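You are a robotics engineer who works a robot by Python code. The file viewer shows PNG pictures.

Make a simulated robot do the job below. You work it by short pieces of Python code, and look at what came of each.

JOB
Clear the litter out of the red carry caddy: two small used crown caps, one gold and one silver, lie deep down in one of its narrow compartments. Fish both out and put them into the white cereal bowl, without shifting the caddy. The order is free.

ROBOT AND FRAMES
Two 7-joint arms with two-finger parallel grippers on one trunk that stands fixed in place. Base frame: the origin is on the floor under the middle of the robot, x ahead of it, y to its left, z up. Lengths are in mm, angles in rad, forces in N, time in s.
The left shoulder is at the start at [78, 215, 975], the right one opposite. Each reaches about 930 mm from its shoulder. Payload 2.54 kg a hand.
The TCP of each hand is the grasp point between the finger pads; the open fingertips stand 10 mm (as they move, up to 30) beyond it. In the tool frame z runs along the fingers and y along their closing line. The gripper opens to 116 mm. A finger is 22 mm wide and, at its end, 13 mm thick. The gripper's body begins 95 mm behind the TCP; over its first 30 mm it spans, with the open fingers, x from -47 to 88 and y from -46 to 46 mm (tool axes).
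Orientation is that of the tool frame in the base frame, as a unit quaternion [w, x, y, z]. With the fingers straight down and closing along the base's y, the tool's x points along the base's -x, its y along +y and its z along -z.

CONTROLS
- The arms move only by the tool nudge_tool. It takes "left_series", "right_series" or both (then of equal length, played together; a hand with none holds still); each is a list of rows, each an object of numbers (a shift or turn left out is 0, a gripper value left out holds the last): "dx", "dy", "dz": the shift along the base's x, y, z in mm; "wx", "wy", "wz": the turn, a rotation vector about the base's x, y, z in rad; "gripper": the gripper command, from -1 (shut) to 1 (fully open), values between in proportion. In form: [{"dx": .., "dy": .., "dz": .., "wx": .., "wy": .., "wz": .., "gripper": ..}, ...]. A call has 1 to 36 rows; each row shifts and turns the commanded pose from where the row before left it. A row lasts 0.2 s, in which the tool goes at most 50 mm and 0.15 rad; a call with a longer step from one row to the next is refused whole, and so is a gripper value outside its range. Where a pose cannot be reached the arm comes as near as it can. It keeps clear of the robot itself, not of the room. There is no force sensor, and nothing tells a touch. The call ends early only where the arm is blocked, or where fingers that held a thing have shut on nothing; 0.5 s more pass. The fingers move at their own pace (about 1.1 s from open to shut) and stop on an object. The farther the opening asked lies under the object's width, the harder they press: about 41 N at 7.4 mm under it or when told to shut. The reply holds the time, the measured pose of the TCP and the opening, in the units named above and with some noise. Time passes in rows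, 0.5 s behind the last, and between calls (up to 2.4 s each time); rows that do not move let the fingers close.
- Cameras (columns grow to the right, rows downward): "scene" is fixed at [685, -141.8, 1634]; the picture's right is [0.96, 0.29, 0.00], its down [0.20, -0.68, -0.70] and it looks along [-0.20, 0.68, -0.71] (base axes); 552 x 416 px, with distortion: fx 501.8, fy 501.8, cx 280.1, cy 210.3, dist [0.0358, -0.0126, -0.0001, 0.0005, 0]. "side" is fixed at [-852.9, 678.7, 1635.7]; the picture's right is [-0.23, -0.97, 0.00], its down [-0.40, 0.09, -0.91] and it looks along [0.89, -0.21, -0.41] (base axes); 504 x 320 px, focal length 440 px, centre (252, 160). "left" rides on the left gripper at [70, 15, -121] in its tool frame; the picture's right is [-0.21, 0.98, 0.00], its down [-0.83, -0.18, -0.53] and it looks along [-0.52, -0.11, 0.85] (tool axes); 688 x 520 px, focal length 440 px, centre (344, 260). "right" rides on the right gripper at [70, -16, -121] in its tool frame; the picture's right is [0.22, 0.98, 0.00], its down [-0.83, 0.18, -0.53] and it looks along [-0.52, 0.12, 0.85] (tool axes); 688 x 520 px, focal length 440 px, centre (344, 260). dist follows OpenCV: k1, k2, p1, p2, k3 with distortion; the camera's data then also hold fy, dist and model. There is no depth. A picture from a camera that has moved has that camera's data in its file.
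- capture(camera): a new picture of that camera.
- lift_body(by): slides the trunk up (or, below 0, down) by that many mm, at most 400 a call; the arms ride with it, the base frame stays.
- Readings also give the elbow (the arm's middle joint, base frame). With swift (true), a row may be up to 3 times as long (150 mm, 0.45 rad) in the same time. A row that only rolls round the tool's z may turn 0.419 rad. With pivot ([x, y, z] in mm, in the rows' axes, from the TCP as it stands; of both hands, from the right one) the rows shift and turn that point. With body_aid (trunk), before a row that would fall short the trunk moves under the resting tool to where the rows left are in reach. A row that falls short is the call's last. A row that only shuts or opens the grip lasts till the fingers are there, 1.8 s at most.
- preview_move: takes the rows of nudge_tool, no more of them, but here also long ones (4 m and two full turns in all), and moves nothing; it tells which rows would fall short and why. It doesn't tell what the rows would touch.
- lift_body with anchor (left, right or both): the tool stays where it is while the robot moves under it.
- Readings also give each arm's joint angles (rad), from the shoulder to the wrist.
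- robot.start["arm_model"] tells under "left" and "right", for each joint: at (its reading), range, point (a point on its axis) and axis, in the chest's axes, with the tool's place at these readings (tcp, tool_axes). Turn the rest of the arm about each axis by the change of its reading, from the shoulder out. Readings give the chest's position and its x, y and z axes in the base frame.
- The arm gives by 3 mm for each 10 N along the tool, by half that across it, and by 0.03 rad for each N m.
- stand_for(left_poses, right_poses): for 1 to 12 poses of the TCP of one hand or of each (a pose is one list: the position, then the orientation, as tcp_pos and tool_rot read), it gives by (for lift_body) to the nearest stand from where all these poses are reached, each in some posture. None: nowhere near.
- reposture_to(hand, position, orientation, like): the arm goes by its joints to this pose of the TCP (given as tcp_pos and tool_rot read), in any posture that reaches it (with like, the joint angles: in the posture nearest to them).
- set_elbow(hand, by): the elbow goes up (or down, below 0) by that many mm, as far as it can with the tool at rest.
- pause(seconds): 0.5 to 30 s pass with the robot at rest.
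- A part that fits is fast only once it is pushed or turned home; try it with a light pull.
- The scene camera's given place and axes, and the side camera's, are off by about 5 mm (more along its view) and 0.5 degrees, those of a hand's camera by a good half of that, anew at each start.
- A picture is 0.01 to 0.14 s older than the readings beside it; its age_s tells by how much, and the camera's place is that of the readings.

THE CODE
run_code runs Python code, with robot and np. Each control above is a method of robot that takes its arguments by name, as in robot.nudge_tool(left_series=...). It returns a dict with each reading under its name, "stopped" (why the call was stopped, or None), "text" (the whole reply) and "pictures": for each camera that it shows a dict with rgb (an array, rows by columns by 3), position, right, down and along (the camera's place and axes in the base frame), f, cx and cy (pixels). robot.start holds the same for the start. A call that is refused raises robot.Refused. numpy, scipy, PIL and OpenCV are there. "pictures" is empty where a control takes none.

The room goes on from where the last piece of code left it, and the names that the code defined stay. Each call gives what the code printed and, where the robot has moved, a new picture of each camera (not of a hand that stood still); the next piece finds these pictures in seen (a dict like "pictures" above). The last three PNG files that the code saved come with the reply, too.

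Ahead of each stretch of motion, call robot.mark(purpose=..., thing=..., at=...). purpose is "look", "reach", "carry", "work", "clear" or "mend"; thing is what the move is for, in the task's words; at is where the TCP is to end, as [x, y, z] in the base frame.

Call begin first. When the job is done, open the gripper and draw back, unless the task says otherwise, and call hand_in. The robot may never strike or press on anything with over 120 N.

Request:
begin()

```text
The code runs in /workdir/runs/start0.
clock: 0.0
left_tcp_pos: [339.1, 503.1, 1170.8]
left_tool_rot: [0.001, 0.001, 1.0, -0.001]
left_width: 115.9
left_joint angles: [2.454, -0.082, 1.353, 1.26, 0.733, 2.011, 1.662]
left_elbow: [299.5, 205.1, 1246.8]
right_tcp_pos: [401.7, 62.9, 1108.4]
right_tool_rot: [0.0, 0.0, 1.0, 0.0]
right_width: 116.0
right_joint angles: [2.213, 0.115, -1.274, 1.346, 2.173, -2.011, 1.468]
right_elbow: [355.2, -235.5, 1187.9]
trunk travel left (down, up): [-211.0, 78.0]
chest position: [47.2, 0.1, 975.1]
chest axes: [[1.0, 0.0, 0.0], [0.0, 1.0, 0.0], [0.0, 0.0, 1.0]]
at 0 s; pictures: scene, right, left, side
```

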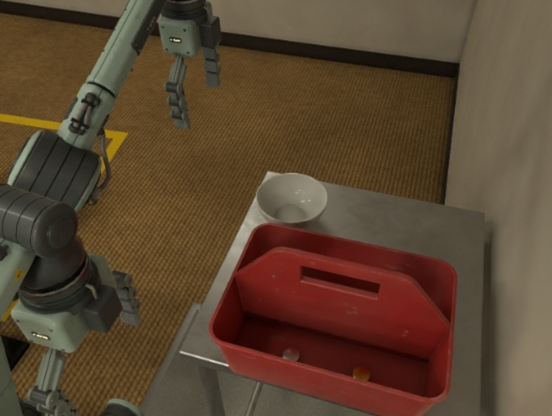

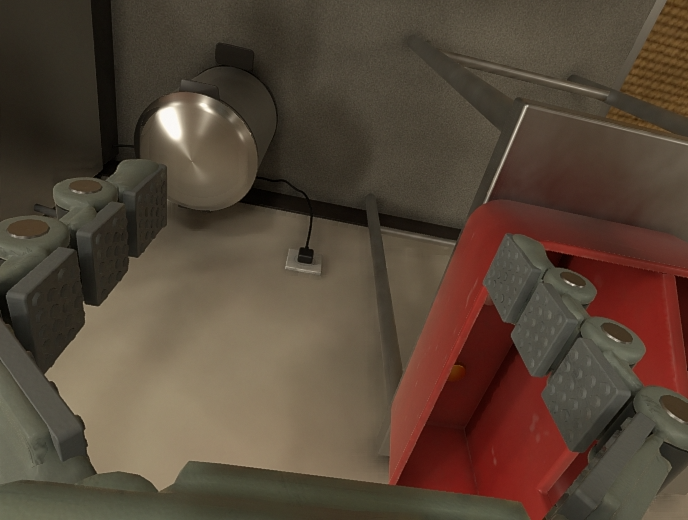

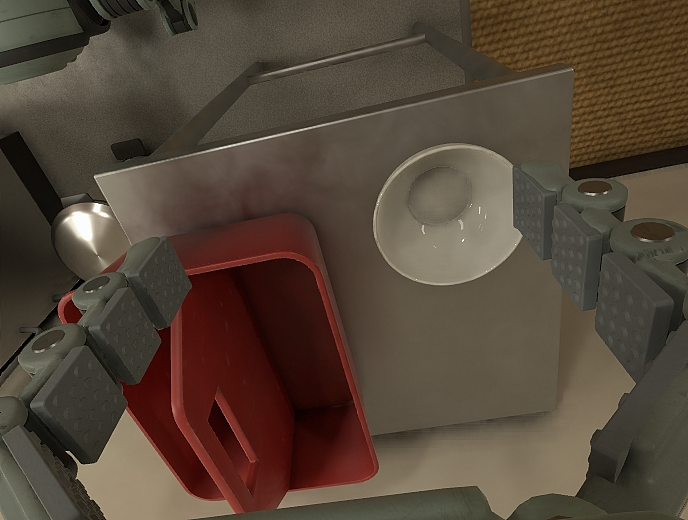

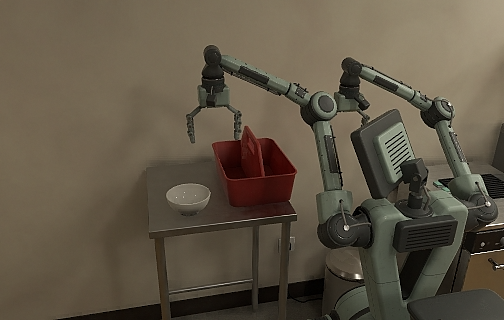

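```python
import cv2, json
from PIL import Image
S=robot.start
print(S.keys())
for k,p in S['pictures'].items():
    print(k,{a:(b if a!='rgb' else b.shape) for a,b in p.items()})
print(json.dumps(S['arm_model'],default=str))
def save(img,name,box=None,s=3):
    im=Image.fromarray(np.asarray(img).astype(np.uint8))
    if box: im=im.crop(box)
    im=im.resize((int(im.width*s),int(im.height*s)),Image.BICUBIC); im.save(name)
P0=S['pictures']
save(P0['scene']['rgb'],'a.png',(170,150,510,416),4)
save(P0['left']['rgb'],'b.png',None,2)
save(P0['right']['rgb'],'c.png',None,2)
```

```text
dict_keys(['stopped', 'text', 'clock', 'left_tcp_pos', 'left_tool_rot', 'left_width', 'left_joint angles', 'left_elbow', 'right_tcp_pos', 'right_tool_rot', 'right_width', 'right_joint angles', 'right_elbow', 'trunk travel left (down, up)', 'chest position', 'chest axes', 'pictures', 'arm_model'])
scene {'position': array([ 685. , -141.8, 1634. ]), 'right': array([0.9575, 0.2883, 0.    ]), 'down': array([ 0.2045, -0.6791, -0.7049]), 'along': array([-0.2032,  0.675 , -0.7093]), 'f': 501.8, 'cx': 280.1, 'cy': 210.3, 'fy': 501.8, 'dist': array([ 0.0358, -0.0126, -0.0001,  0.0005,  0.    ]), 'model': 'radial', 'age_s': 0.115, 'rgb': (416, 552, 3)}
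right {'position': array([ 330.7,   48.6, 1230.3]), 'right': array([-2.160e-01,  9.764e-01,  6.000e-04]), 'down': array([0.8258, 0.1824, 0.5338]), 'along': array([ 0.5211,  0.1157, -0.8456]), 'f': 439.5, 'cx': 344.0, 'cy': 260.0, 'age_s': 0.112, 'rgb': (520, 688, 3)}
left {'position': array([ 267.7,  520.8, 1292.1]), 'right': array([2.146e-01, 9.767e-01, 8.000e-04]), 'down': array([ 0.8254, -0.1818,  0.5345]), 'along': array([ 0.5222, -0.1141, -0.8452]), 'f': 439.5, 'cx': 344.0, 'cy': 260.0, 'age_s': 0.123, 'rgb': (520, 688, 3)}
side {'position': array([-852.9,  678.7, 1635.7]), 'right': array([-0.2297, -0.9733,  0.    ]), 'down': array([-0.3959,  0.0934, -0.9135]), 'along': array([ 0.8891, -0.2098, -0.4068]), 'f': 439.6, 'cx': 252.0, 'cy': 160.0, 'age_s': 0.112, 'rgb': (320, 504, 3)}
{"left": {"at": [2.45358, -0.08255, 1.3528, 1.2603, 0.73391, 2.00992, 1.66225], "range": [[-1.15192, 2.96706], [-0.40143, 2.56563], [-2.56563, 2.56563], [0.03491, 2.51327], [-2.86234, 2.86234], [-2.00713, 2.00713], [-3.00197, 3.00197]], "point": [[30.0, 150.6, 0.0], [30.0, 215.0, 0.0], [96.5, 206.3, 80.8], [249.2, 205.6, 273.4], [271.0, 296.1, 333.1], [290.1, 504.5, 431.5], [290.1, 504.5, 376.5]], "axis": [[0.0, -1.0, 0.0], [-0.7725, 0.0, 0.635], [-0.6329, 0.0825, -0.7698], [-0.7655, -0.2156, 0.6062], [-0.0829, -0.9013, -0.4252], [-0.9958, 0.0916, 0.0], [0.0, -0.0001, 1.0]], "slides": [false, false, false, false, false, false, false], "tcp": [290.1, 504.5, 196.5], "tool_axes": [[-1.0, 0.0002, 0.0], [0.0002, 1.0, 0.0001], [0.0, 0.0001, -1.0]]}, "right": {"at": [2.2129, 0.11554, -1.27374, 1.34565, 2.17346, -2.0101, 1.46765], "range": [[-1.15192, 2.96706], [-0.40143, 2.56563], [-2.56563, 2.56563], [0.03491, 2.51327], [-2.86234, 2.86234], [-2.00713, 2.00713], [-3.00197, 3.00197]], "point": [[30.0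, -150.6, 0.0], [30.0, -215.0, 0.0], [113.5, -227.1, 62.5], [306.7, -236.3, 214.2], [332.7, -144.9, 270.8], [354.1, 63.2, 369.2], [354.1, 63.3, 314.2]], "axis": [[0.0, -1.0, 0.0], [0.5988, 0.0, -0.8009], [0.7956, -0.1152, 0.5948], [-0.5996, -0.2908, 0.7456], [0.0927, 0.9002, 0.4256], [0.9947, -0.1024, -0.0003], [-0.0002, 0.0004, -1.0]], "slides": [false, false, false, false, false, false, false], "tcp": [354.1, 63.3, 134.2], "tool_axes": [[-1.0, -0.0006, 0.0002], [-0.0006, 1.0, 0.0004], [-0.0002, 0.0004, -1.0]]}}
at 0 s; pictures: a.png, b.png, c.png
```

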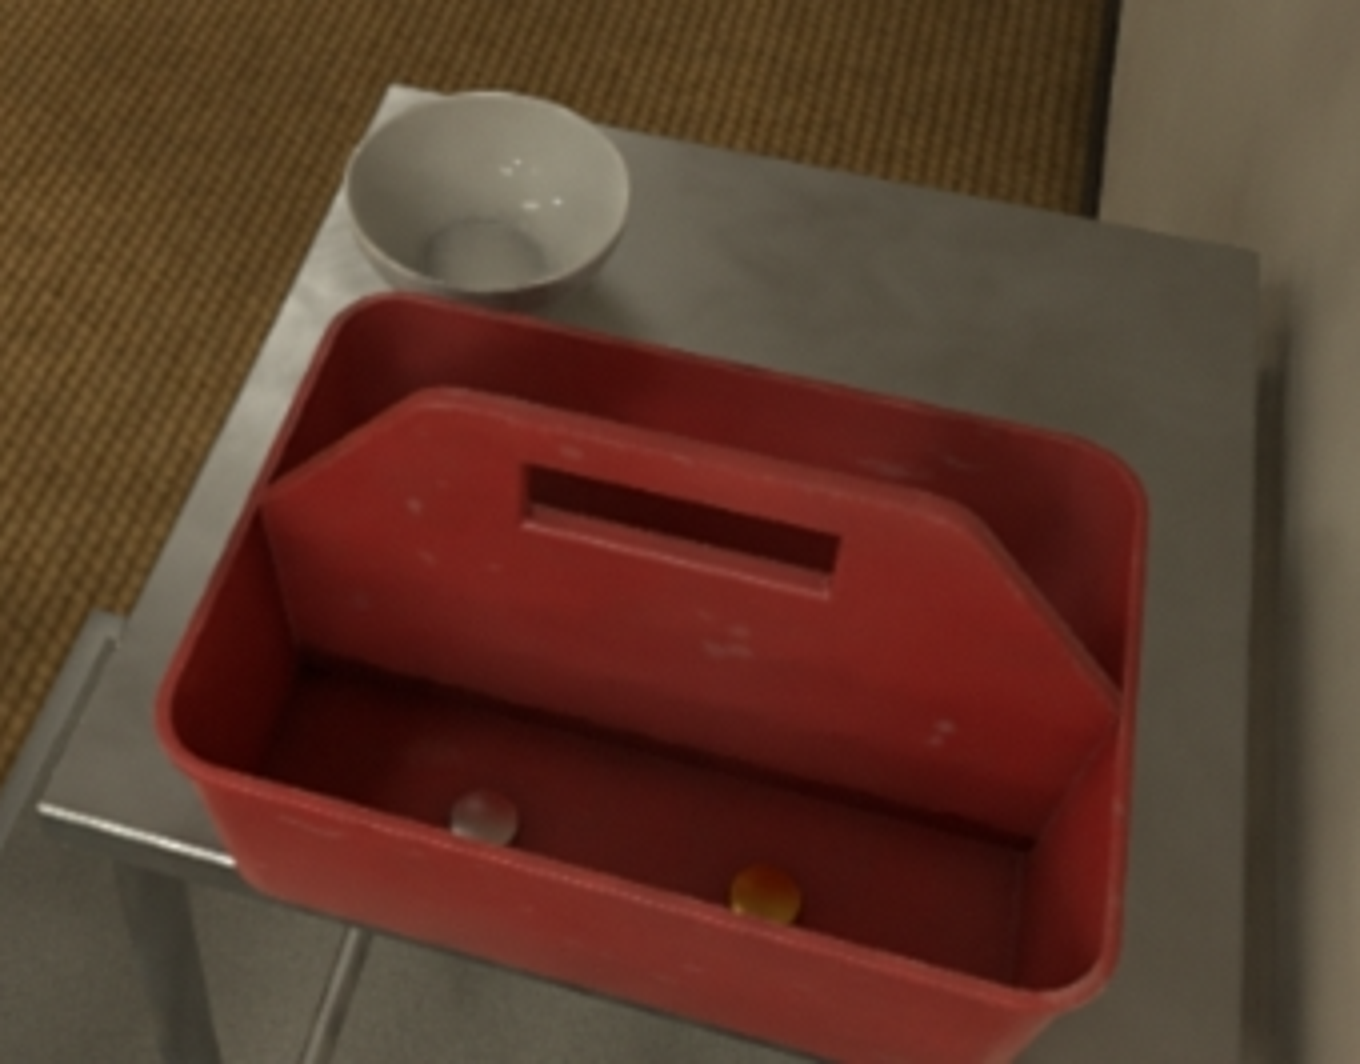

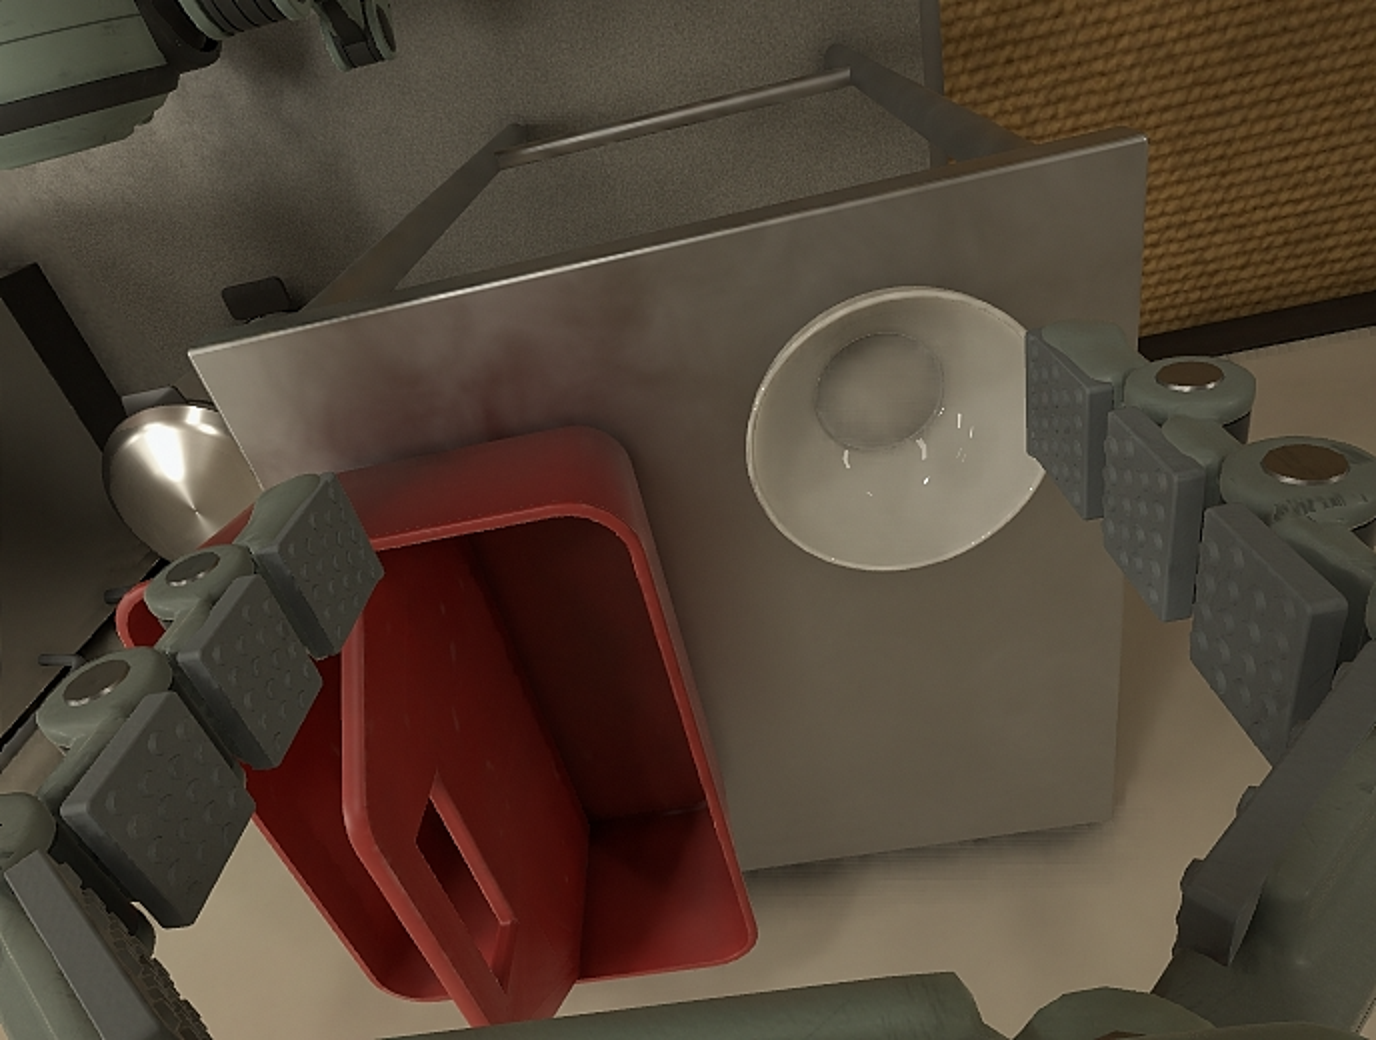

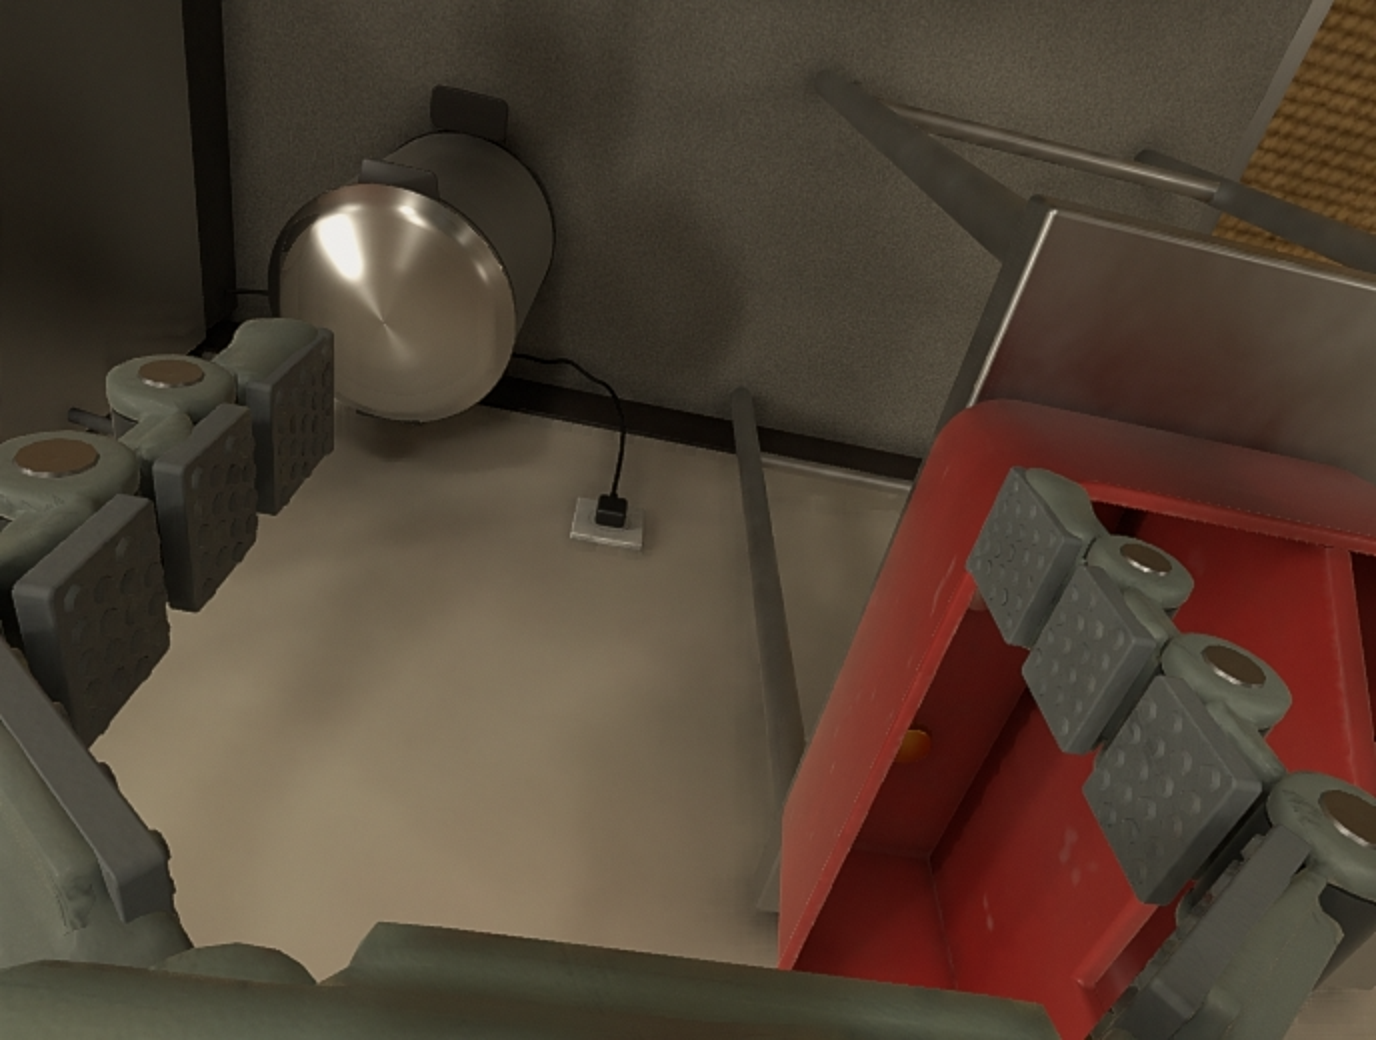

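```python
def ray(p,uv):
    u,v=uv
    if 'dist' in p and p.get('dist') is not None:
        K=np.array([[p['f'],0,p['cx']],[0,p.get('fy',p['f']),p['cy']],[0,0,1.]])
        x,y=cv2.undistortPoints(np.array([[[u,v]]],float),K,np.array(p['dist'],float))[0,0]
    else:
        x,y=(u-p['cx'])/p['f'],(v-p['cy'])/p['f']
    d=np.array(p['right'])*x+np.array(p['down'])*y+np.array(p['along'])
    return np.array(p['position'],float),d/np.linalg.norm(d)
def proj(p,X):
    X=np.atleast_2d(np.array(X,float))-np.array(p['position'])
    c=np.stack([X@np.array(p['right']),X@np.array(p['down']),X@np.array(p['along'])],1)
    K=np.array([[p['f'],0,p['cx']],[0,p.get('fy',p['f']),p['cy']],[0,0,1.]])
    d=np.array(p['dist'],float) if p.get('dist') is not None else np.zeros(5)
    return cv2.projectPoints(c,np.zeros(3),np.zeros(3),K,d)[0][:,0]
def tri(*obs):
    A=np.zeros((3,3));b=np.zeros(3);R=[ray(p,uv) for p,uv in obs]
    for o,d in R:
        M=np.eye(3)-np.outer(d,d);A+=M;b+=M@o
    X=np.linalg.solve(A,b)
    return X.round(1),[round(float(np.linalg.norm(np.cross(X-o,d))),1) for o,d in R]
def onz(p,uv,z):
    o,d=ray(p,uv);return (o+d*(z-o[2])/d[2]).round(1)
sc=lambda x,y:(170+x/4,150+y/4)
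h=lambda x,y:(x/2,y/2)
s,l,r,sd=P0['scene'],P0['left'],P0['right'],P0['side']
print('table near right',tri((s,sc(40,806)),(l,h(190,352)),(r,h(1053,211)),(sd,(297,214))))
print('table near left',tri((s,sc(392,86)),(l,h(1146,140)),(sd,(149,232))))
print('table far left',tri((s,sc(1258,252)),(l,h(1111,820)),(sd,(146,167))))
print('gold',tri((s,sc(765,897)),(r,h(908,745))))
print('silver',tri((s,sc(485,818)),(r,h(980,595))))
print('floor corner far',tri((s,sc(1030,848)),(r,h(930,857))))
print('slot near low',tri((s,sc(525,525)),(l,h(436,790))))
print('div near end',tri((s,sc(262,495)),(r,h(1340,548))))
save(sd['rgb'],'a.png',(130,90,330,250),6)
```

```text
table near right (array([386.7, 224.6, 845.1]), [7.9, 5.0, 6.0, 2.9])
table near left (array([389.5, 723.7, 844.8]), [4.6, 8.0, 4.0])
table far left (array([888. , 724.7, 847.9]), [2.0, 8.2, 6.2])
gold (array([699.7, 273.5, 846.5]), [4.1, 4.1])
silver (array([579.3, 271.2, 849.8]), [5.1, 5.1])
floor corner far (array([803.3, 329. , 843.3]), [4.9, 4.9])
slot near low (array([579.1, 324.8, 995.3]), [0.2, 0.2])
div near end (array([461.5, 337.8, 950.4]), [2.5, 2.5])
at 0 s; pictures: a.png
```

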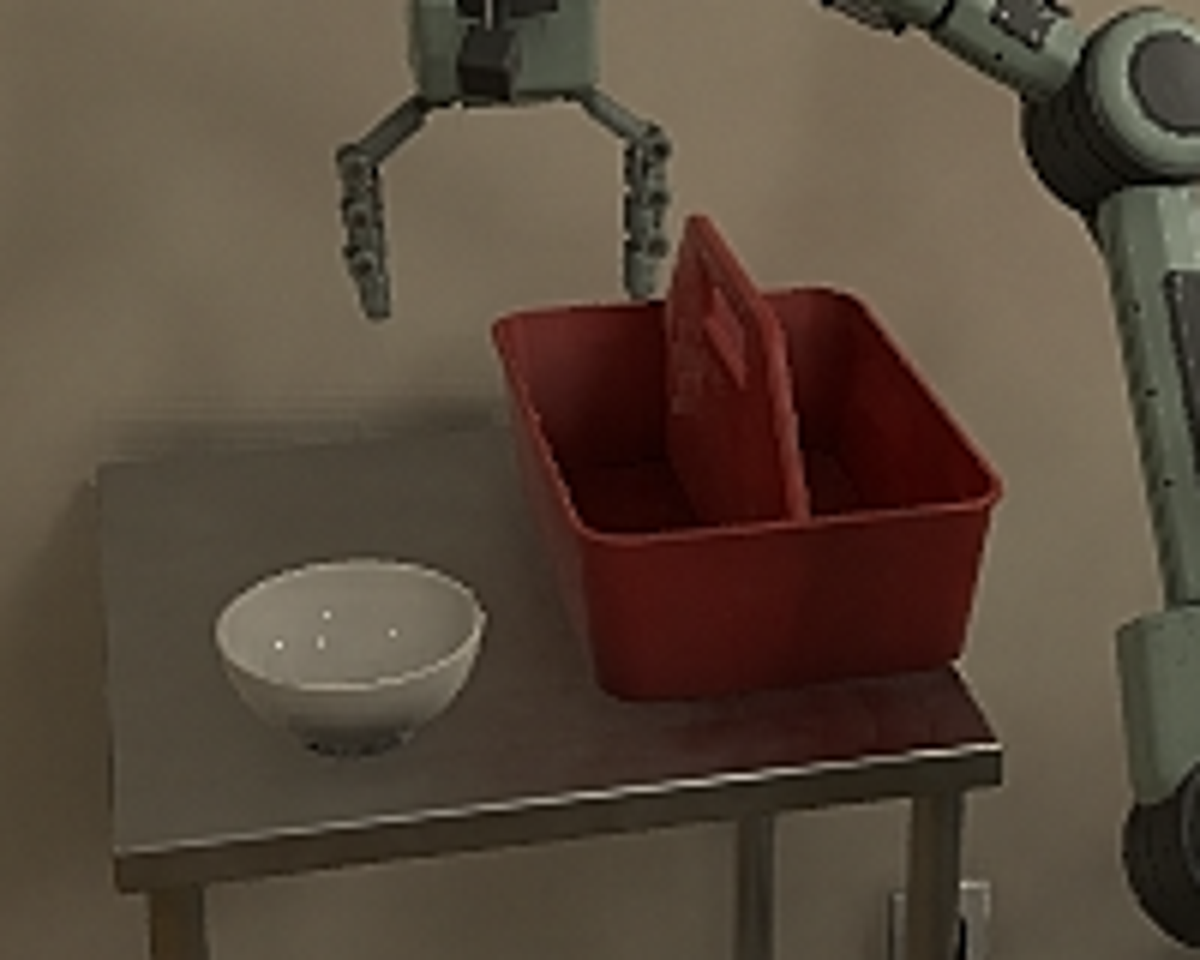

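```python
from scipy.spatial.transform import Rotation as Rot
from scipy.optimize import least_squares
def avg(cam,n=6):
    ps=[robot.capture(camera=cam)['pictures'][cam] for _ in range(n)]
    p=dict(ps[-1]); p['rgb']=np.mean([q['rgb'].astype(float) for q in ps],0)
    for k in ['position','right','down','along']: p[k]=np.mean([q[k] for q in ps],0)
    return p
sA=avg('scene'); sdA=avg('side'); lA=avg('left',3); rA=avg('right',3)
save(np.clip(sA['rgb']*1.7,0,255),'a.png',(260,325,400,400),9)
si=lambda x,y:(130+x/6,90+y/6)
print('handle top near',tri((s,sc(430,392)),(l,h(352,820)),(sd,si(772,320))))
print('handle top far',tri((s,sc(950,500)),(sd,si(698,216))))
print('bowl rim c',tri((s,sc(488,190)),(l,h(905,425)),(sd,si(351,624))))
print('bowl bottom',tri((s,sc(485,258)),(l,h(880,392))))
for z in (950,960,970):
    print(z,'scene',[onz(s,sc(*q),z)[:2] for q in [(230,785),(1000,1000),(1135,700),(1050,430),(430,297),(255,495)]])
    print(z,'left',[onz(l,h(*q),z)[:2] for q in [(450,525),(655,570),(750,900),(650,972),(300,885)]])
    print(z,'right',[onz(r,h(*q),z)[:2] for q in [(1200,510),(900,720),(820,890)]])
    print(z,'side',[onz(sd,si(*q),z)[:2] for q in [(700,535),(900,515),(930,385),(530,425),(600,308)]])
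pv=robot.preview_move(left_series=[dict(dx=240,dy=-235,dz=-70,wz=np.pi/2,gripper=0),dict(dz=-225)])
print(pv['text'])
```

```text
handle top near (array([ 534.6,  326. , 1057.7]), [5.4, 8.7, 4.4])
handle top far (array([ 731. ,  329.4, 1060.3]), [2.2, 2.2])
bowl rim c (array([484.5, 585.4, 912.7]), [7.1, 11.3, 6.0])
bowl bottom (array([485.3, 584.8, 857.5]), [7.1, 7.1])
950 scene [array([496.4, 208.9]), array([782.2, 209.3]), array([820.7, 345.8]), array([778.2, 474.5]), array([495. , 472.5]), array([457.3, 340.2])]
950 left [array([458.1, 366.6]), array([503.3, 453.2]), array([765.8, 451.8]), array([829.9, 371. ]), array([690.2, 180.3])]
950 right [array([457.8, 273.3]), array([585. , 200.6]), array([708.3, 201.7])]
950 side [array([489.9, 381. ]), array([488.6, 260.1]), array([671. , 185.1]), array([667.7, 452. ]), array([856.5, 371.2])]
960 scene [array([499.2, 203.8]), array([780.8, 204.2]), array([818.8, 338.7]), array([776.8, 465.4]), array([497.8, 463.5]), array([460.6, 333.1])]
960 left [array([452.5, 371.2]), array([496.4, 455.1]), array([751.3, 453.8]), array([813.5, 375.4]), array([677.9, 190.2])]
960 right [array([453.2, 265.3]), array([575.9, 195.2]), array([694.8, 196.2])]
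960 side [array([470.3, 385.3]), array([469. , 266.2]), array([648.7, 192.3]), array([645.5, 455.3]), array([831.5, 375.6])]
970 scene [array([501.9, 198.7]), array([779.4, 199. ]), array([816.8, 331.6]), array([775.5, 456.4]), array([500.6, 454.5]), array([464. , 326.1])]
970 left [array([447. , 375.7]), array([489.5, 457.1]), array([736.7, 455.9]), array([797. , 379.7]), array([665.5, 200.2])]
970 right [array([448.7, 257.2]), array([566.9, 189.8]), array([681.3, 190.8])]
970 side [array([450.7, 389.7]), array([449.4, 272.3]), array([626.5, 199.5]), array([623.3, 458.6]), array([806.6, 380.1])]
left hand would fall short: row 1, 2 (row 1: joint 6, 7 at its end (1 is at the shoulder); short by 143.0 mm and 0.663 rad; another posture of the arm reaches the last pose; with body_aid the robot looks for a place from which the rows are in reach)
at 0 s; pictures: scene, side, a.png
```

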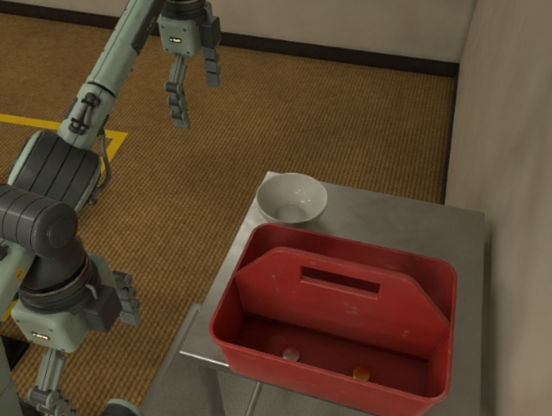

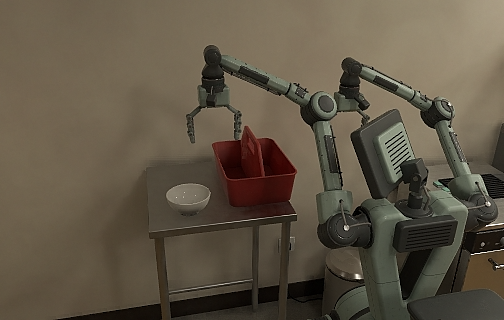

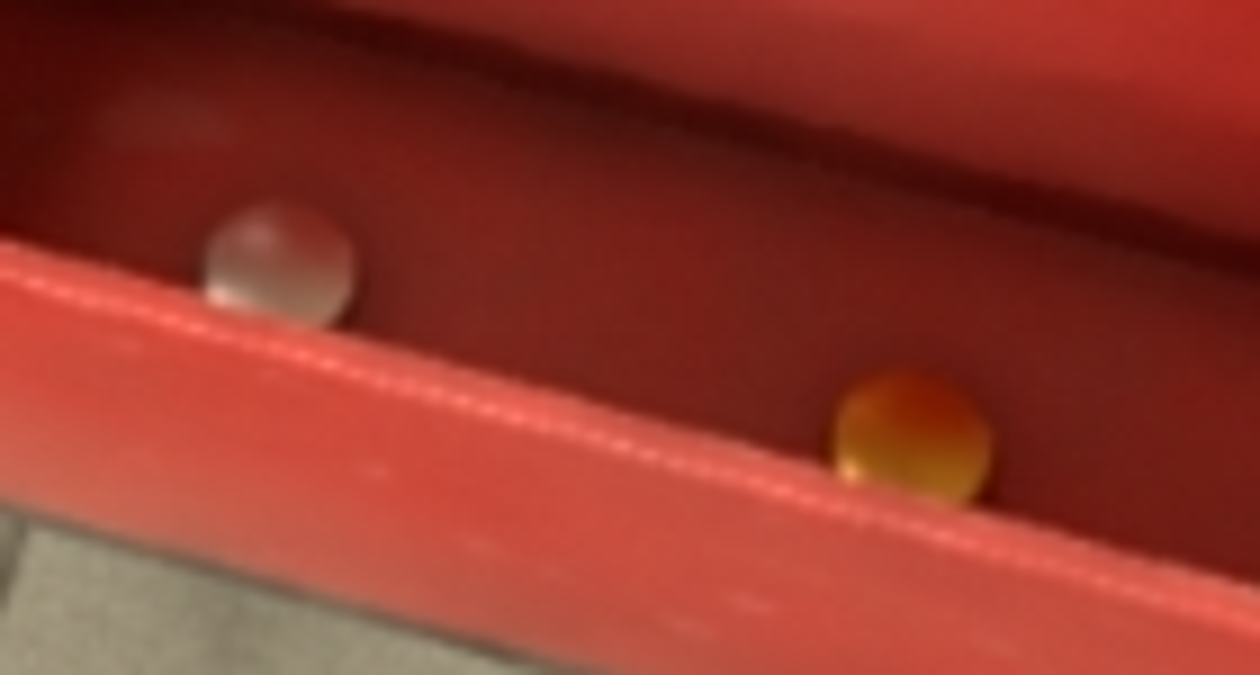

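```python
from PIL import ImageDraw
def Rq(q): return Rot.from_quat([q[1],q[2],q[3],q[0]]).as_matrix()
def qR(R):
    q=Rot.from_matrix(R).as_quat(); return [float(q[3]),float(q[0]),float(q[1]),float(q[2])]
def overlay(p,name,box,sx,lines=(),pts=(),gain=1.0):
    im=Image.fromarray(np.clip(np.asarray(p['rgb'],float)*gain,0,255).astype(np.uint8)).crop(box)
    im=im.resize((int(im.width*sx),int(im.height*sx)),Image.BICUBIC); d=ImageDraw.Draw(im)
    T=lambda X:(proj(p,X)-np.array(box[:2]))*sx
    for L,c in lines:
        d.line([tuple(q) for q in T(L)],fill=c,width=1)
    for X,c in pts:
        u,v=T(X)[0]; d.line([u-5,v,u+5,v],fill=c); d.line([u,v-5,u,v+5],fill=c)
    im.save(name)
def gl(t,R):
    W=lambda a:np.array(a,float)@R.T+t
    L=[(W([[0,0,30],[0,0,-235]]),'yellow')]
    for z,c in((-95,'red'),(-125,'cyan')):
        L.append((W([[-47,-46,z],[88,-46,z],[88,46,z],[-47,46,z],[-47,-46,z]]),c))
    z=-185;L.append((W([[-47,-46,z],[47,-46,z],[47,46,z],[-47,46,z],[-47,-46,z]]),'lime'))
    return L,[(W([[0,58,10]]),'magenta'),(W([[0,-58,10]]),'magenta')]
tl,Rl=np.array(S['left_tcp_pos']),Rq(S['left_tool_rot']); tr,Rr=np.array(S['right_tcp_pos']),Rq(S['right_tool_rot'])
overlay(sdA,'a.png',(165,35,275,155),9,*gl(tl,Rl),gain=1.6)
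overlay(sA,'b.png',(0,180,170,416),5,*gl(tr,Rr),gain=1.6)
overlay(sA,'c.png',(120,0,260,140),7,*gl(tl,Rl),gain=1.6)
```

```text
at 0 s; pictures: a.png, b.png, c.png
```

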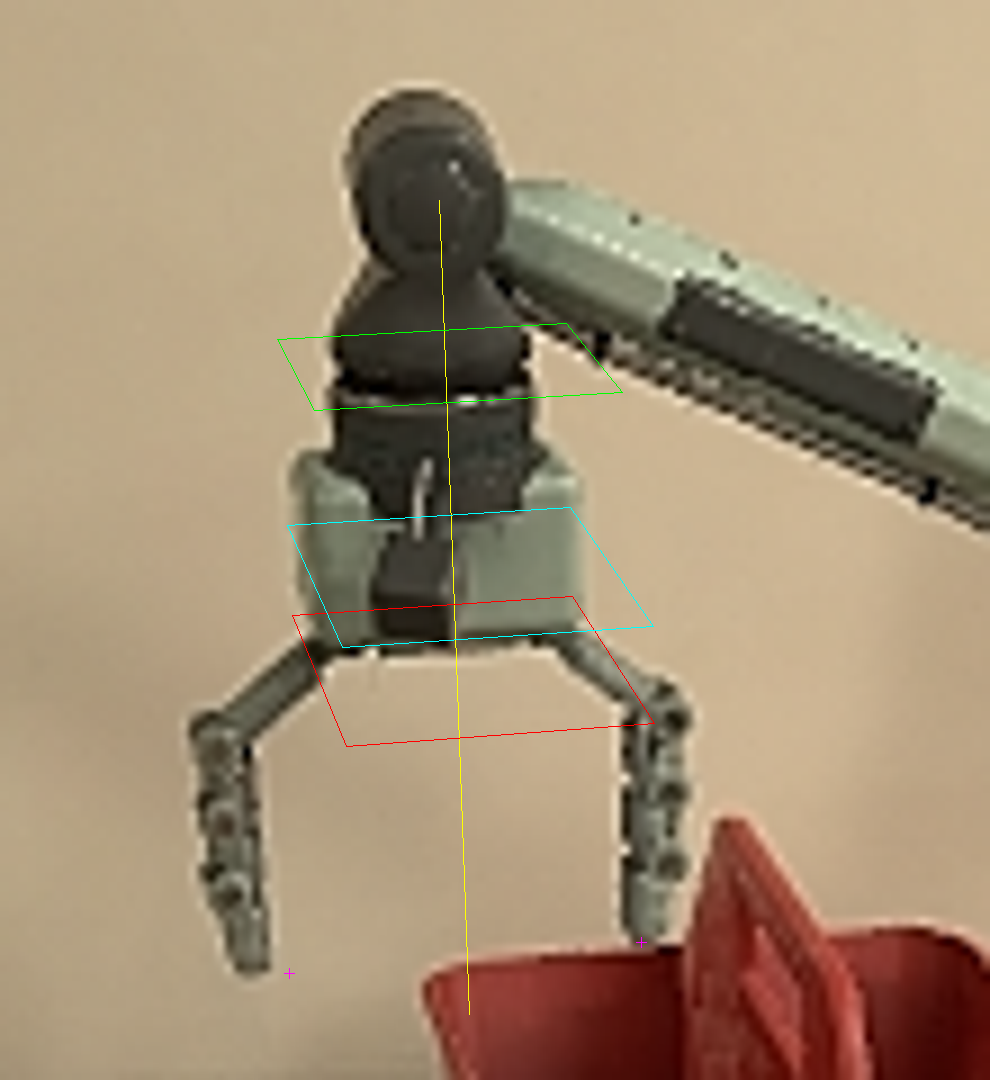

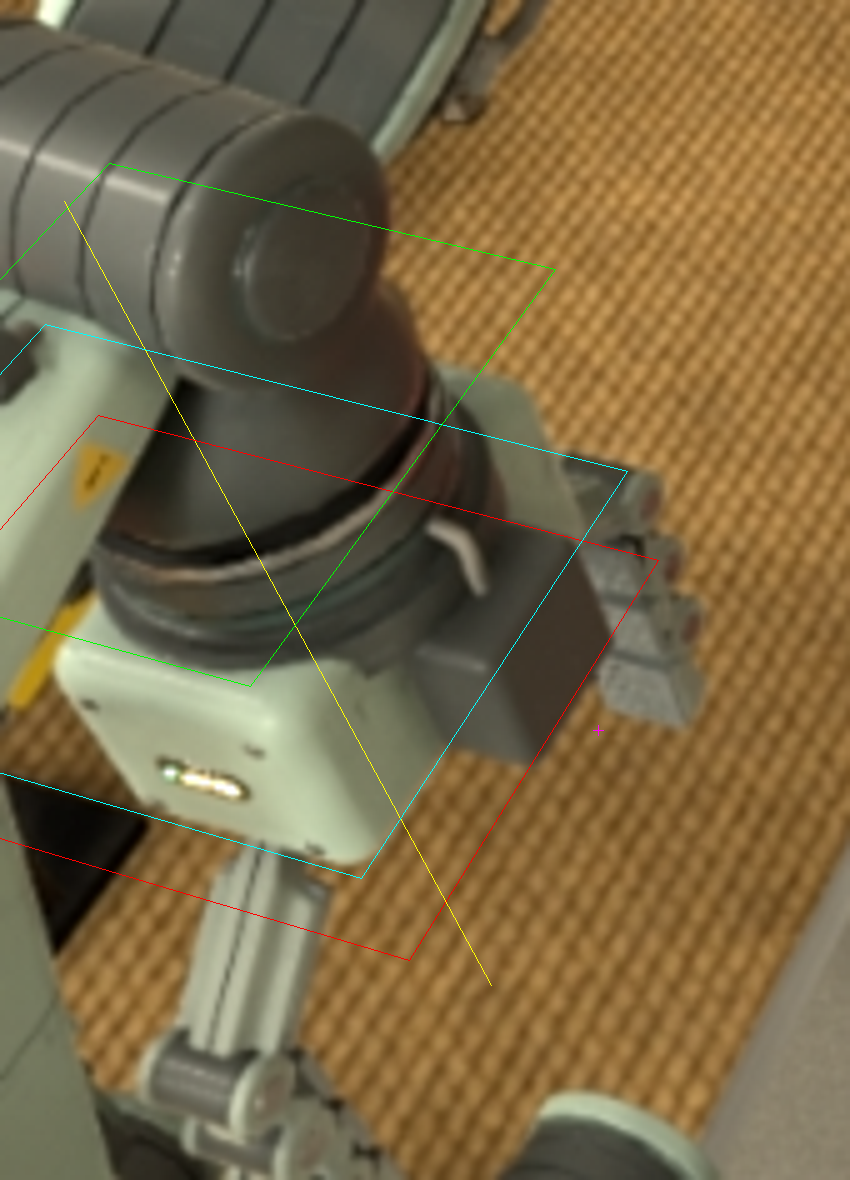

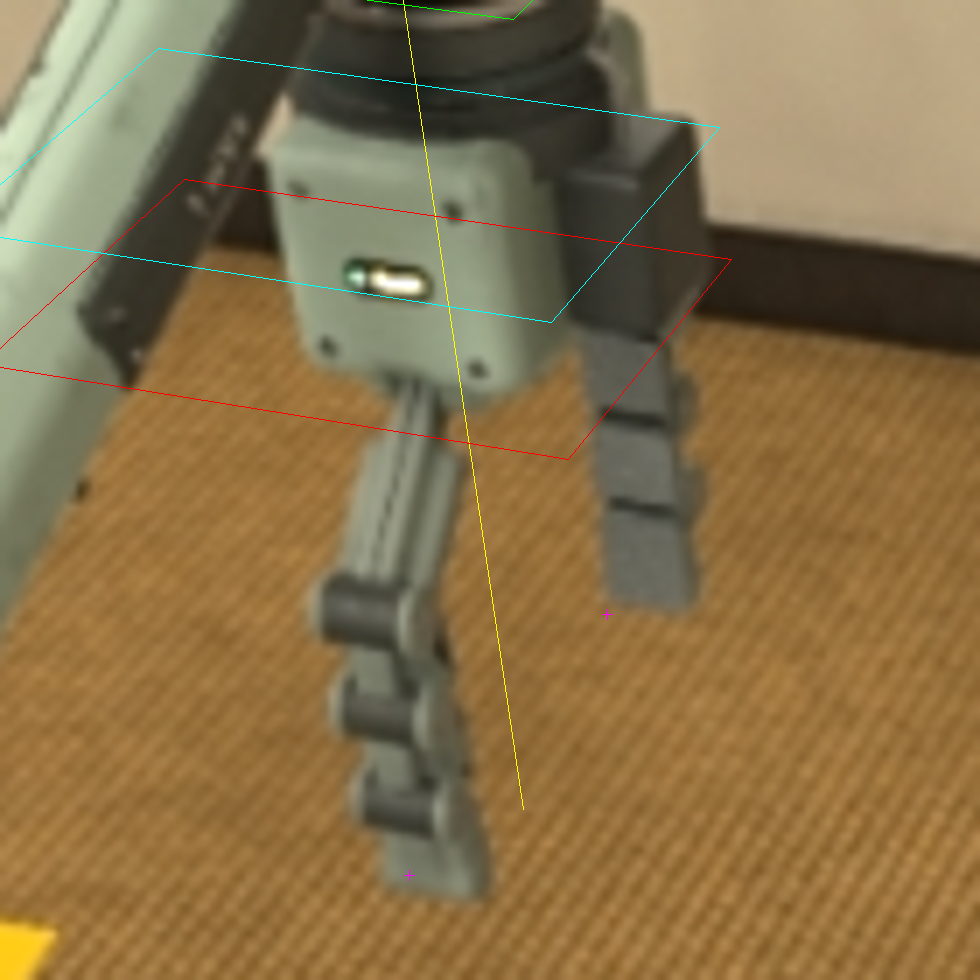

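```python
for z in (848,):
    print('floor line',onz(s,sc(300,650),z),onz(s,sc(1030,846),z))
print('caps',onz(s,(260+281/9,325+272/9),852),onz(s,(260+913/9,325+442/9),852))
print('cap w',onz(s,(260+204/9,325+272/9),850),onz(s,(260+357/9,325+272/9),850))
print('right cam',onz(r,h(930,857),848),onz(r,h(1030,690),848),onz(r,h(908,745),852))
for yaw in (-np.pi,-1.5*np.pi):
    rows=[dict(dx=120,dy=-118,dz=-30,wz=yaw/2,gripper=0),dict(dx=100,dy=-120,dz=-60,wz=yaw/2),dict(dx=15,dz=-205),dict(dx=-20,dz=180),dict(dx=-80,dy=60,dz=20),dict(dx=10,dy=260,dz=-60),dict(dz=-120),dict(dz=120),dict(dx=-10,dy=-260,dz=60),dict(dx=80,dy=-60,dz=-20),dict(dx=140,dz=-80),dict(dz=-100)]
    print(yaw,robot.preview_move(left_series=rows)['text'])
```

```text
floor line [474.4 334.6 848. ] [802.4 332.8 848. ]
caps [579.4 274.6 852. ] [699.8 275.6 852. ]
cap w [565.2 271.4 850. ] [592.9 279.8 850. ]
right cam [795.  319.7 848. ] [638.1 322.1 848. ] [692.8 265.7 852. ]
-3.141592653589793 left hand would fall short: row 3, 4, 5, 9, 10, 12 (row 3: the arm would meet the other arm; short by 58.0 mm and 0.0 rad; another posture of the arm reaches the last pose; with body_aid the robot looks for a place from which the rows are in reach)
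-4.71238898038469 left hand would fall short: row 3, 4, 5, 9, 10, 11, 12 (row 3: the arm would meet the other arm; short by 60.0 mm and 0.0 rad; another posture of the arm reaches the last pose; with body_aid the robot looks for a place from which the rows are in reach)
at 0 s; pictures: scene, side
```

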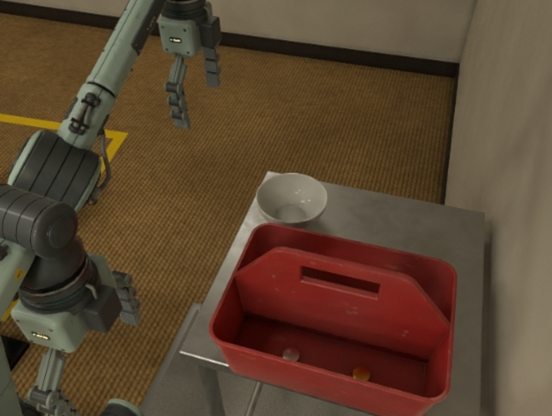

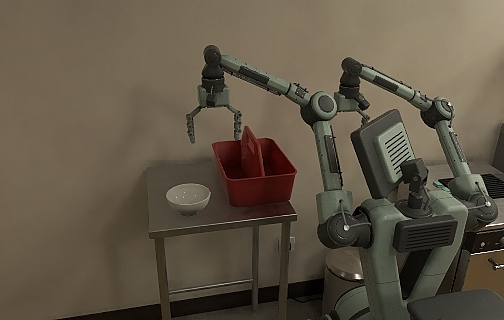

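```python
AM=S['arm_model']['left']; q0=np.array(AM['at']); lo,hi=np.array(AM['range']).T
pts0=np.array(AM['point']); ax0=np.array(AM['axis']); ax0/=np.linalg.norm(ax0,axis=1)[:,None]
chest=np.array(S['chest position'])
def fk(q,ch=chest):
    R=np.eye(3);t=np.zeros(3);P=[]
    for i in range(7):
        P.append(R@pts0[i]+t+ch)
        Ri=Rot.from_rotvec(ax0[i]*(q[i]-q0[i])).as_matrix(); ti=pts0[i]-Ri@pts0[i]
        t=R@ti+t;R=R@Ri
    return R@np.array(AM['tcp'])+t+ch,R@np.array(AM['tool_axes']).T,np.array(P)
Rd=np.diag([-1.,1,-1])
Ry=lambda a:Rot.from_rotvec([0,0,a]).as_matrix()@Rd
def ik(p,R,qi,ch=chest,w=0.01):
    def f(q):
        t,Rr,_=fk(q,ch); return np.r_[t-p,300*Rot.from_matrix(Rr@R.T).as_rotvec(),w*(q-qi)]
    o=least_squares(f,np.clip(qi,lo+1e-3,hi-1e-3),bounds=(lo,hi)); return o.x,np.linalg.norm(o.fun[:6])
np.set_printoptions(precision=2,suppress=True,linewidth=160)
rng=np.random.default_rng(0)
for yaw in (0,np.pi,np.pi/2):
    print('yaw',yaw);sol=[]
    for k in range(60):
        q,e=ik(np.array([575,266,1060.]),Ry(yaw),rng.uniform(lo,hi))
        if e<0.5: sol.append(q)
    sol.sort(key=lambda q:np.abs(q-q0).sum())
    for q in sol[:16]: print(q,fk(q)[2][3],np.abs(q-q0).sum().round(1))
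```

```text
yaw 0
[ 2.47 -0.4   2.2   1.19  0.76  1.73  2.56] [ 289.75   93.24 1225.82] 2.5
[ 2.47 -0.4   2.2   1.19  0.76  1.73  2.56] [ 289.75   93.24 1225.82] 2.5
[ 2.47 -0.4   2.2   1.19  0.76  1.73  2.56] [ 289.75   93.24 1225.82] 2.5
[ 2.47 -0.4   2.2   1.19  0.76  1.73  2.56] [ 289.75   93.24 1225.82] 2.5
[ 2.47 -0.4   2.2   1.19  0.76  1.73  2.56] [ 289.75   93.24 1225.82] 2.5
[ 2.47 -0.4   2.2   1.19  0.76  1.73  2.56] [ 289.75   93.24 1225.82] 2.5
[ 2.47 -0.4   2.2   1.19  0.76  1.73  2.56] [ 289.75   93.24 1225.82] 2.5
[ 2.48 -0.4   2.21  1.19  0.75  1.73  2.56] [ 288.92   94.16 1226.96] 2.5
[ 2.63 -0.25  2.57  1.19  0.47  1.61  2.73] [ 260.44  139.12 1264.13] 3.4
[ 2.21  0.67 -1.7   1.19 -1.19  2.01 -2.57] [ 308.95  416.29 1144.51] 10.3
[ 2.21  0.67 -1.7   1.19 -1.19  2.01 -2.57] [ 308.95  416.29 1144.51] 10.3
[ 2.21  0.67 -1.7   1.19 -1.19  2.01 -2.57] [ 308.95  416.29 1144.51] 10.3
[ 2.47 -0.4   2.2   1.19 -2.38 -1.73 -0.59] [ 289.73   93.25 1225.84] 10.4
[ 2.47 -0.4   2.2   1.19 -2.38 -1.73 -0.59] [ 289.73   93.25 1225.84] 10.4
[ 2.47 -0.4   2.2   1.19 -2.38 -1.73 -0.59] [ 289.73   93.25 1225.84] 10.4
[ 2.43  0.61 -2.1   1.19 -0.95  1.84 -2.66] [ 279.41  400.98 1192.92] 10.4
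yaw 3.141592653589793
[ 2.47 -0.4   2.2   1.19  0.76  1.73 -0.59] [ 289.72   93.24 1225.84] 3.8
[ 2.47 -0.4   2.2   1.19  0.76  1.73 -0.59] [ 289.72   93.24 1225.84] 3.8
[ 2.47 -0.4   2.2   1.19  0.76  1.73 -0.59] [ 289.72   93.24 1225.84] 3.8
[ 2.47 -0.4   2.2   1.19  0.76  1.73 -0.59] [ 289.72   93.24 1225.84] 3.8
[ 2.47 -0.4   2.2   1.19  0.76  1.73 -0.59] [ 289.72   93.24 1225.84] 3.8
[ 2.47 -0.4   2.2   1.19  0.76  1.73 -0.59] [ 289.72   93.24 1225.84] 3.8
[ 2.47 -0.4   2.2   1.19  0.76  1.73 -0.59] [ 289.72   93.24 1225.84] 3.8
[ 2.47 -0.4   2.2   1.19  0.76  1.73 -0.59] [ 289.72   93.24 1225.84] 3.8
[ 2.47 -0.4   2.2   1.19  0.76  1.73 -0.59] [ 289.72   93.24 1225.84] 3.8
[ 2.47 -0.4   2.2   1.19  0.76  1.73 -0.59] [ 289.72   93.24 1225.84] 3.8
[ 2.58 -0.31  2.43  1.19  0.58  1.65 -0.48] [ 270.76  119.26 1251.21] 4.2
[ 2.21  0.67 -1.7   1.19 -1.19  2.01  0.58] [ 308.97  416.28 1144.51] 7.1
[ 2.21  0.67 -1.7   1.19 -1.19  2.01  0.58] [ 308.97  416.28 1144.51] 7.1
[ 2.21  0.67 -1.7   1.19 -1.19  2.01  0.58] [ 308.97  416.28 1144.51] 7.1
[ 2.21  0.67 -1.7   1.19 -1.19  2.01  0.58] [ 308.97  416.28 1144.51] 7.1
[ 2.21  0.67 -1.7   1.19 -1.19  2.01  0.58] [ 308.97  416.28 1144.51] 7.1
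yaw 1.5707963267948966
[ 2.47 -0.4   2.2   1.19  0.76  1.73 -2.16] [ 289.71   93.24 1225.85] 5.4
[ 2.47 -0.4   2.2   1.19  0.76  1.73 -2.16] [ 289.71   93.24 1225.85] 5.4
[ 2.49 -0.39  2.23  1.19  0.74  1.72 -2.15] [ 287.61   95.61 1228.75] 5.4
[ 2.52 -0.37  2.29  1.19  0.69  1.7  -2.12] [ 282.24  102.19 1236.05] 5.5
[ 2.59 -0.3   2.46  1.19  0.55  1.64 -2.04] [ 268.1   123.88 1254.6 ] 5.8
[ 2.63 -0.25  2.57  1.19  0.47  1.61 -1.98] [ 260.42  139.1  1264.14] 5.9
[ 2.63 -0.25  2.57  1.19  0.47  1.61 -1.98] [ 260.42  139.1  1264.14] 5.9
[ 2.21  0.67 -1.7   1.19 -1.19  2.01 -1.  ] [ 308.95  416.3  1144.51] 8.7
[ 2.21  0.67 -1.7   1.19 -1.19  2.01 -1.  ] [ 308.95  416.3  1144.51] 8.7
[ 2.21  0.67 -1.7   1.19 -1.19  2.01 -1.  ] [ 308.95  416.3  1144.51] 8.7
[ 2.21  0.67 -1.7   1.19 -1.19  2.01 -1.  ] [ 308.95  416.3  1144.51] 8.7
[ 2.21  0.67 -1.7   1.19 -1.19  2.01 -1.  ] [ 308.95  416.3  1144.51] 8.7
[ 2.21  0.67 -1.7   1.19 -1.19  2.01 -1.  ] [ 308.95  416.3  1144.51] 8.7
[ 2.47 -0.4   2.2   1.19 -2.38 -1.73  0.98] [ 289.69   93.25 1225.87] 8.8
[ 2.47 -0.4   2.2   1.19 -2.38 -1.73  0.98] [ 289.69   93.25 1225.87] 8.8
[ 2.47 -0.4   2.2   1.19 -2.38 -1.73  0.98] [ 289.69   93.25 1225.87] 8.8
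at 0 s; pictures: none, as the robot has not moved
```

```python
def rel(wps,start):
    rows=[];p=np.array(start,float)
    for w in wps:
        d=np.array(w,float)-p;p=np.array(w,float);rows.append(dict(dx=d[0],dy=d[1],dz=d[2]))
    return rows
wps=[(470,320,1130),(560,266,1060),(574,266,990),(574,266,877),(574,266,990),(500,275,1070),(470,340,1080),(485,587,1000),(485,587,900),(485,587,1000),(470,340,1080),(520,266,1060),(694,266,990),(694,266,877),(694,266,990),(520,266,1060),(470,340,1080),(485,587,1000),(485,587,900),(485,587,1050)]
for dr in ((0,-100),(0,-150),(0,-200),(0,-260)):
    R_=[dict(dx=dr[0],dy=dr[1])]+[{}]*(len(wps)-1)
    try: print(dr,robot.preview_move(left_series=rel(wps,tl),right_series=R_)['text'])
    except robot.Refused as e: print(e)
q=q0.copy()
for w in wps:
    q,e=ik(np.array(w,float),Rd,q,w=0.5);print(w,q,round(e,1),fk(q)[2][3])
```

```text
(0, -100) left hand would fall short: row 1, 2, 3, 4, 5, 6, 7, 11, 12, 16, 17 (row 1: the arm would meet the robot's body; short by 24.0 mm and 0.0 rad; another posture of the arm reaches the last pose; with body_aid the robot looks for a place from which the rows are in reach)
(0, -150) left hand would fall short: row 1, 2, 3, 4, 5, 6, 7, 11, 12, 16, 17 (row 1: the arm would meet the robot's body; short by 24.0 mm and 0.0 rad; another posture of the arm reaches the last pose; with body_aid the robot looks for a place from which the rows are in reach)
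(0, -200) left hand would fall short: row 1, 2, 3, 4, 5, 6, 7, 11, 12, 16, 17 (row 1: the arm would meet the robot's body; short by 24.0 mm and 0.0 rad; another posture of the arm reaches the last pose; with body_aid the robot looks for a place from which the rows are in reach)
(0, -260) left hand would fall short: row 1, 2, 3, 4, 5, 6, 7, 11, 12, 16, 17 (row 1: the arm would meet the robot's body; short by 26.0 mm and 0.0 rad; another posture of the arm reaches the last pose; with body_aid the robot looks for a place from which the rows are in reach)
(470, 320, 1130) [ 2.67 -0.4   2.09  1.35  0.63  1.83  2.34] 0.0 [ 236.02   94.36 1263.35]
(560, 266, 1060) [ 2.54 -0.4   2.28  1.26  0.7   1.69  2.56] 0.0 [ 272.39   92.34 1239.14]
(574, 266, 990) [ 2.51 -0.4   2.39  1.38  0.69  1.51  2.56] 0.0 [ 281.88   90.99 1231.2 ]
(574, 266, 877) [ 2.44 -0.4   2.51  1.56  0.73  1.22  2.53] 0.0 [ 301.17   89.26 1213.62]
(574, 266, 990) [ 2.54 -0.37  2.44  1.38  0.64  1.48  2.59] 0.0 [ 277.28   99.35 1238.65]
(500, 275, 1070) [ 2.75 -0.4   2.41  1.47  0.55  1.62  2.54] 0.0 [ 215.53   90.61 1272.18]
(470, 340, 1080) [ 2.79 -0.3   2.34  1.49  0.46  1.6   2.42] 0.0 [ 208.33  123.79 1287.12]
(485, 587, 1000) [2.54 0.25 2.22 1.09 0.33 1.49 2.21] 0.0 [ 276.86  317.58 1244.4 ]
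(485, 587, 900) [2.47 0.26 2.27 1.29 0.37 1.24 2.17] 0.0 [ 294.95  320.41 1228.84]
(485, 587, 1000) [2.54 0.25 2.22 1.09 0.33 1.49 2.21] 0.0 [ 276.75  317.66 1244.44]
(470, 340, 1080) [ 2.79 -0.3   2.35  1.49  0.46  1.6   2.43] 0.0 [ 207.03  125.25 1288.08]
(520, 266, 1060) [ 2.71 -0.39  2.44  1.42  0.56  1.6   2.58] 0.0 [ 227.75   93.3  1267.31]
(694, 266, 990) [ 2.2  -0.12  2.46  0.64  0.61  1.69  2.86] 0.0 [ 368.42  184.   1167.75]
(694, 266, 877) [ 2.15 -0.21  2.49  0.94  0.65  1.41  2.77] 0.0 [ 374.28  155.4  1151.35]
(694, 266, 990) [ 2.2  -0.13  2.46  0.64  0.61  1.69  2.86] 0.0 [ 368.45  183.93 1167.69]
(520, 266, 1060) [ 2.72 -0.39  2.44  1.42  0.56  1.6   2.58] 0.0 [ 227.13   94.25 1268.02]
(470, 340, 1080) [ 2.79 -0.3   2.36  1.49  0.45  1.59  2.44] 0.0 [ 205.89  126.54 1288.92]
(485, 587, 1000) [2.55 0.26 2.23 1.09 0.32 1.48 2.22] 0.0 [ 274.67  319.32 1245.34]
(485, 587, 900) [2.48 0.27 2.28 1.29 0.36 1.23 2.18] 0.0 [ 292.52  322.57 1230.  ]
(485, 587, 1050) [2.56 0.28 2.22 0.94 0.3  1.63 2.24] 0.0 [ 269.54  326.08 1246.35]
at 0 s; pictures: scene, side
```

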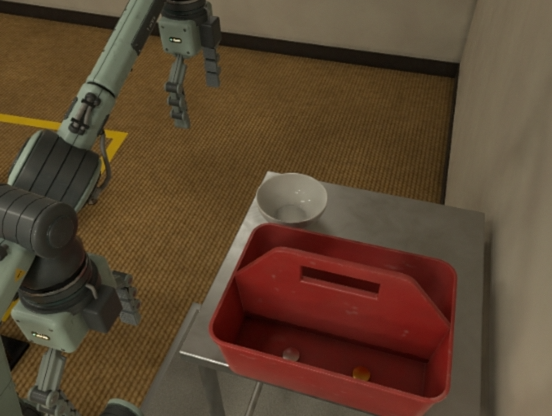

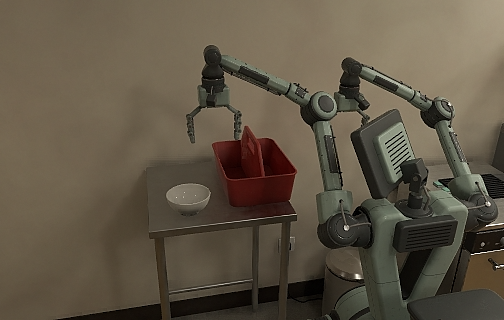

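```python
wps=[(480,420,1150),(570,327,1120),(574,266,1090),(574,266,990),(574,266,874),(574,266,1080),(570,290,1112),(560,360,1112),(485,587,1000),(485,587,900),(485,587,1000),(560,380,1112),(600,290,1112),(620,266,1085),(694,266,990),(694,266,874),(694,266,990),(620,266,1085),(600,290,1112),(560,380,1112),(485,587,1000),(485,587,900),(485,587,1050)]
for dr in ((0,-80),(0,-120),(0,-160),(0,-220)):
    R_=[dict(dx=dr[0],dy=dr[1])]+[{}]*(len(wps)-1)
    try: print(dr,robot.preview_move(left_series=rel(wps,tl),right_series=R_)['text'])
    except robot.Refused as e: print(e)
for tgt in [(565,258,874),(560,255,870),(574,250,874)]:
    w=[(480,420,1150),(570,327,1120),(574,266,1090),(574,266,990),tgt]
    print(tgt,robot.preview_move(left_series=rel(w,tl),right_series=[dict(dy=-160)]+[{}]*4)['text'])
```

```text
(0, -80) every row is in reach
(0, -120) every row is in reach
(0, -160) every row is in reach
(0, -220) every row is in reach
(565, 258, 874) left hand would fall short: row 5 (row 5: the arm would meet the robot's body; short by 7.0 mm and 0.0 rad; another posture of the arm reaches the last pose; with body_aid the robot looks for a place from which the rows are in reach)
(560, 255, 870) left hand would fall short: row 5 (row 5: the arm would meet the robot's body; short by 25.0 mm and 0.0 rad; another posture of the arm reaches the last pose; with body_aid the robot looks for a place from which the rows are in reach)
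(574, 250, 874) left hand would fall short: row 5 (row 5: the arm would meet the robot's body; short by 18.0 mm and 0.0 rad; another posture of the arm reaches the last pose; with body_aid the robot looks for a place from which the rows are in reach)
at 0 s; pictures: scene, side
```

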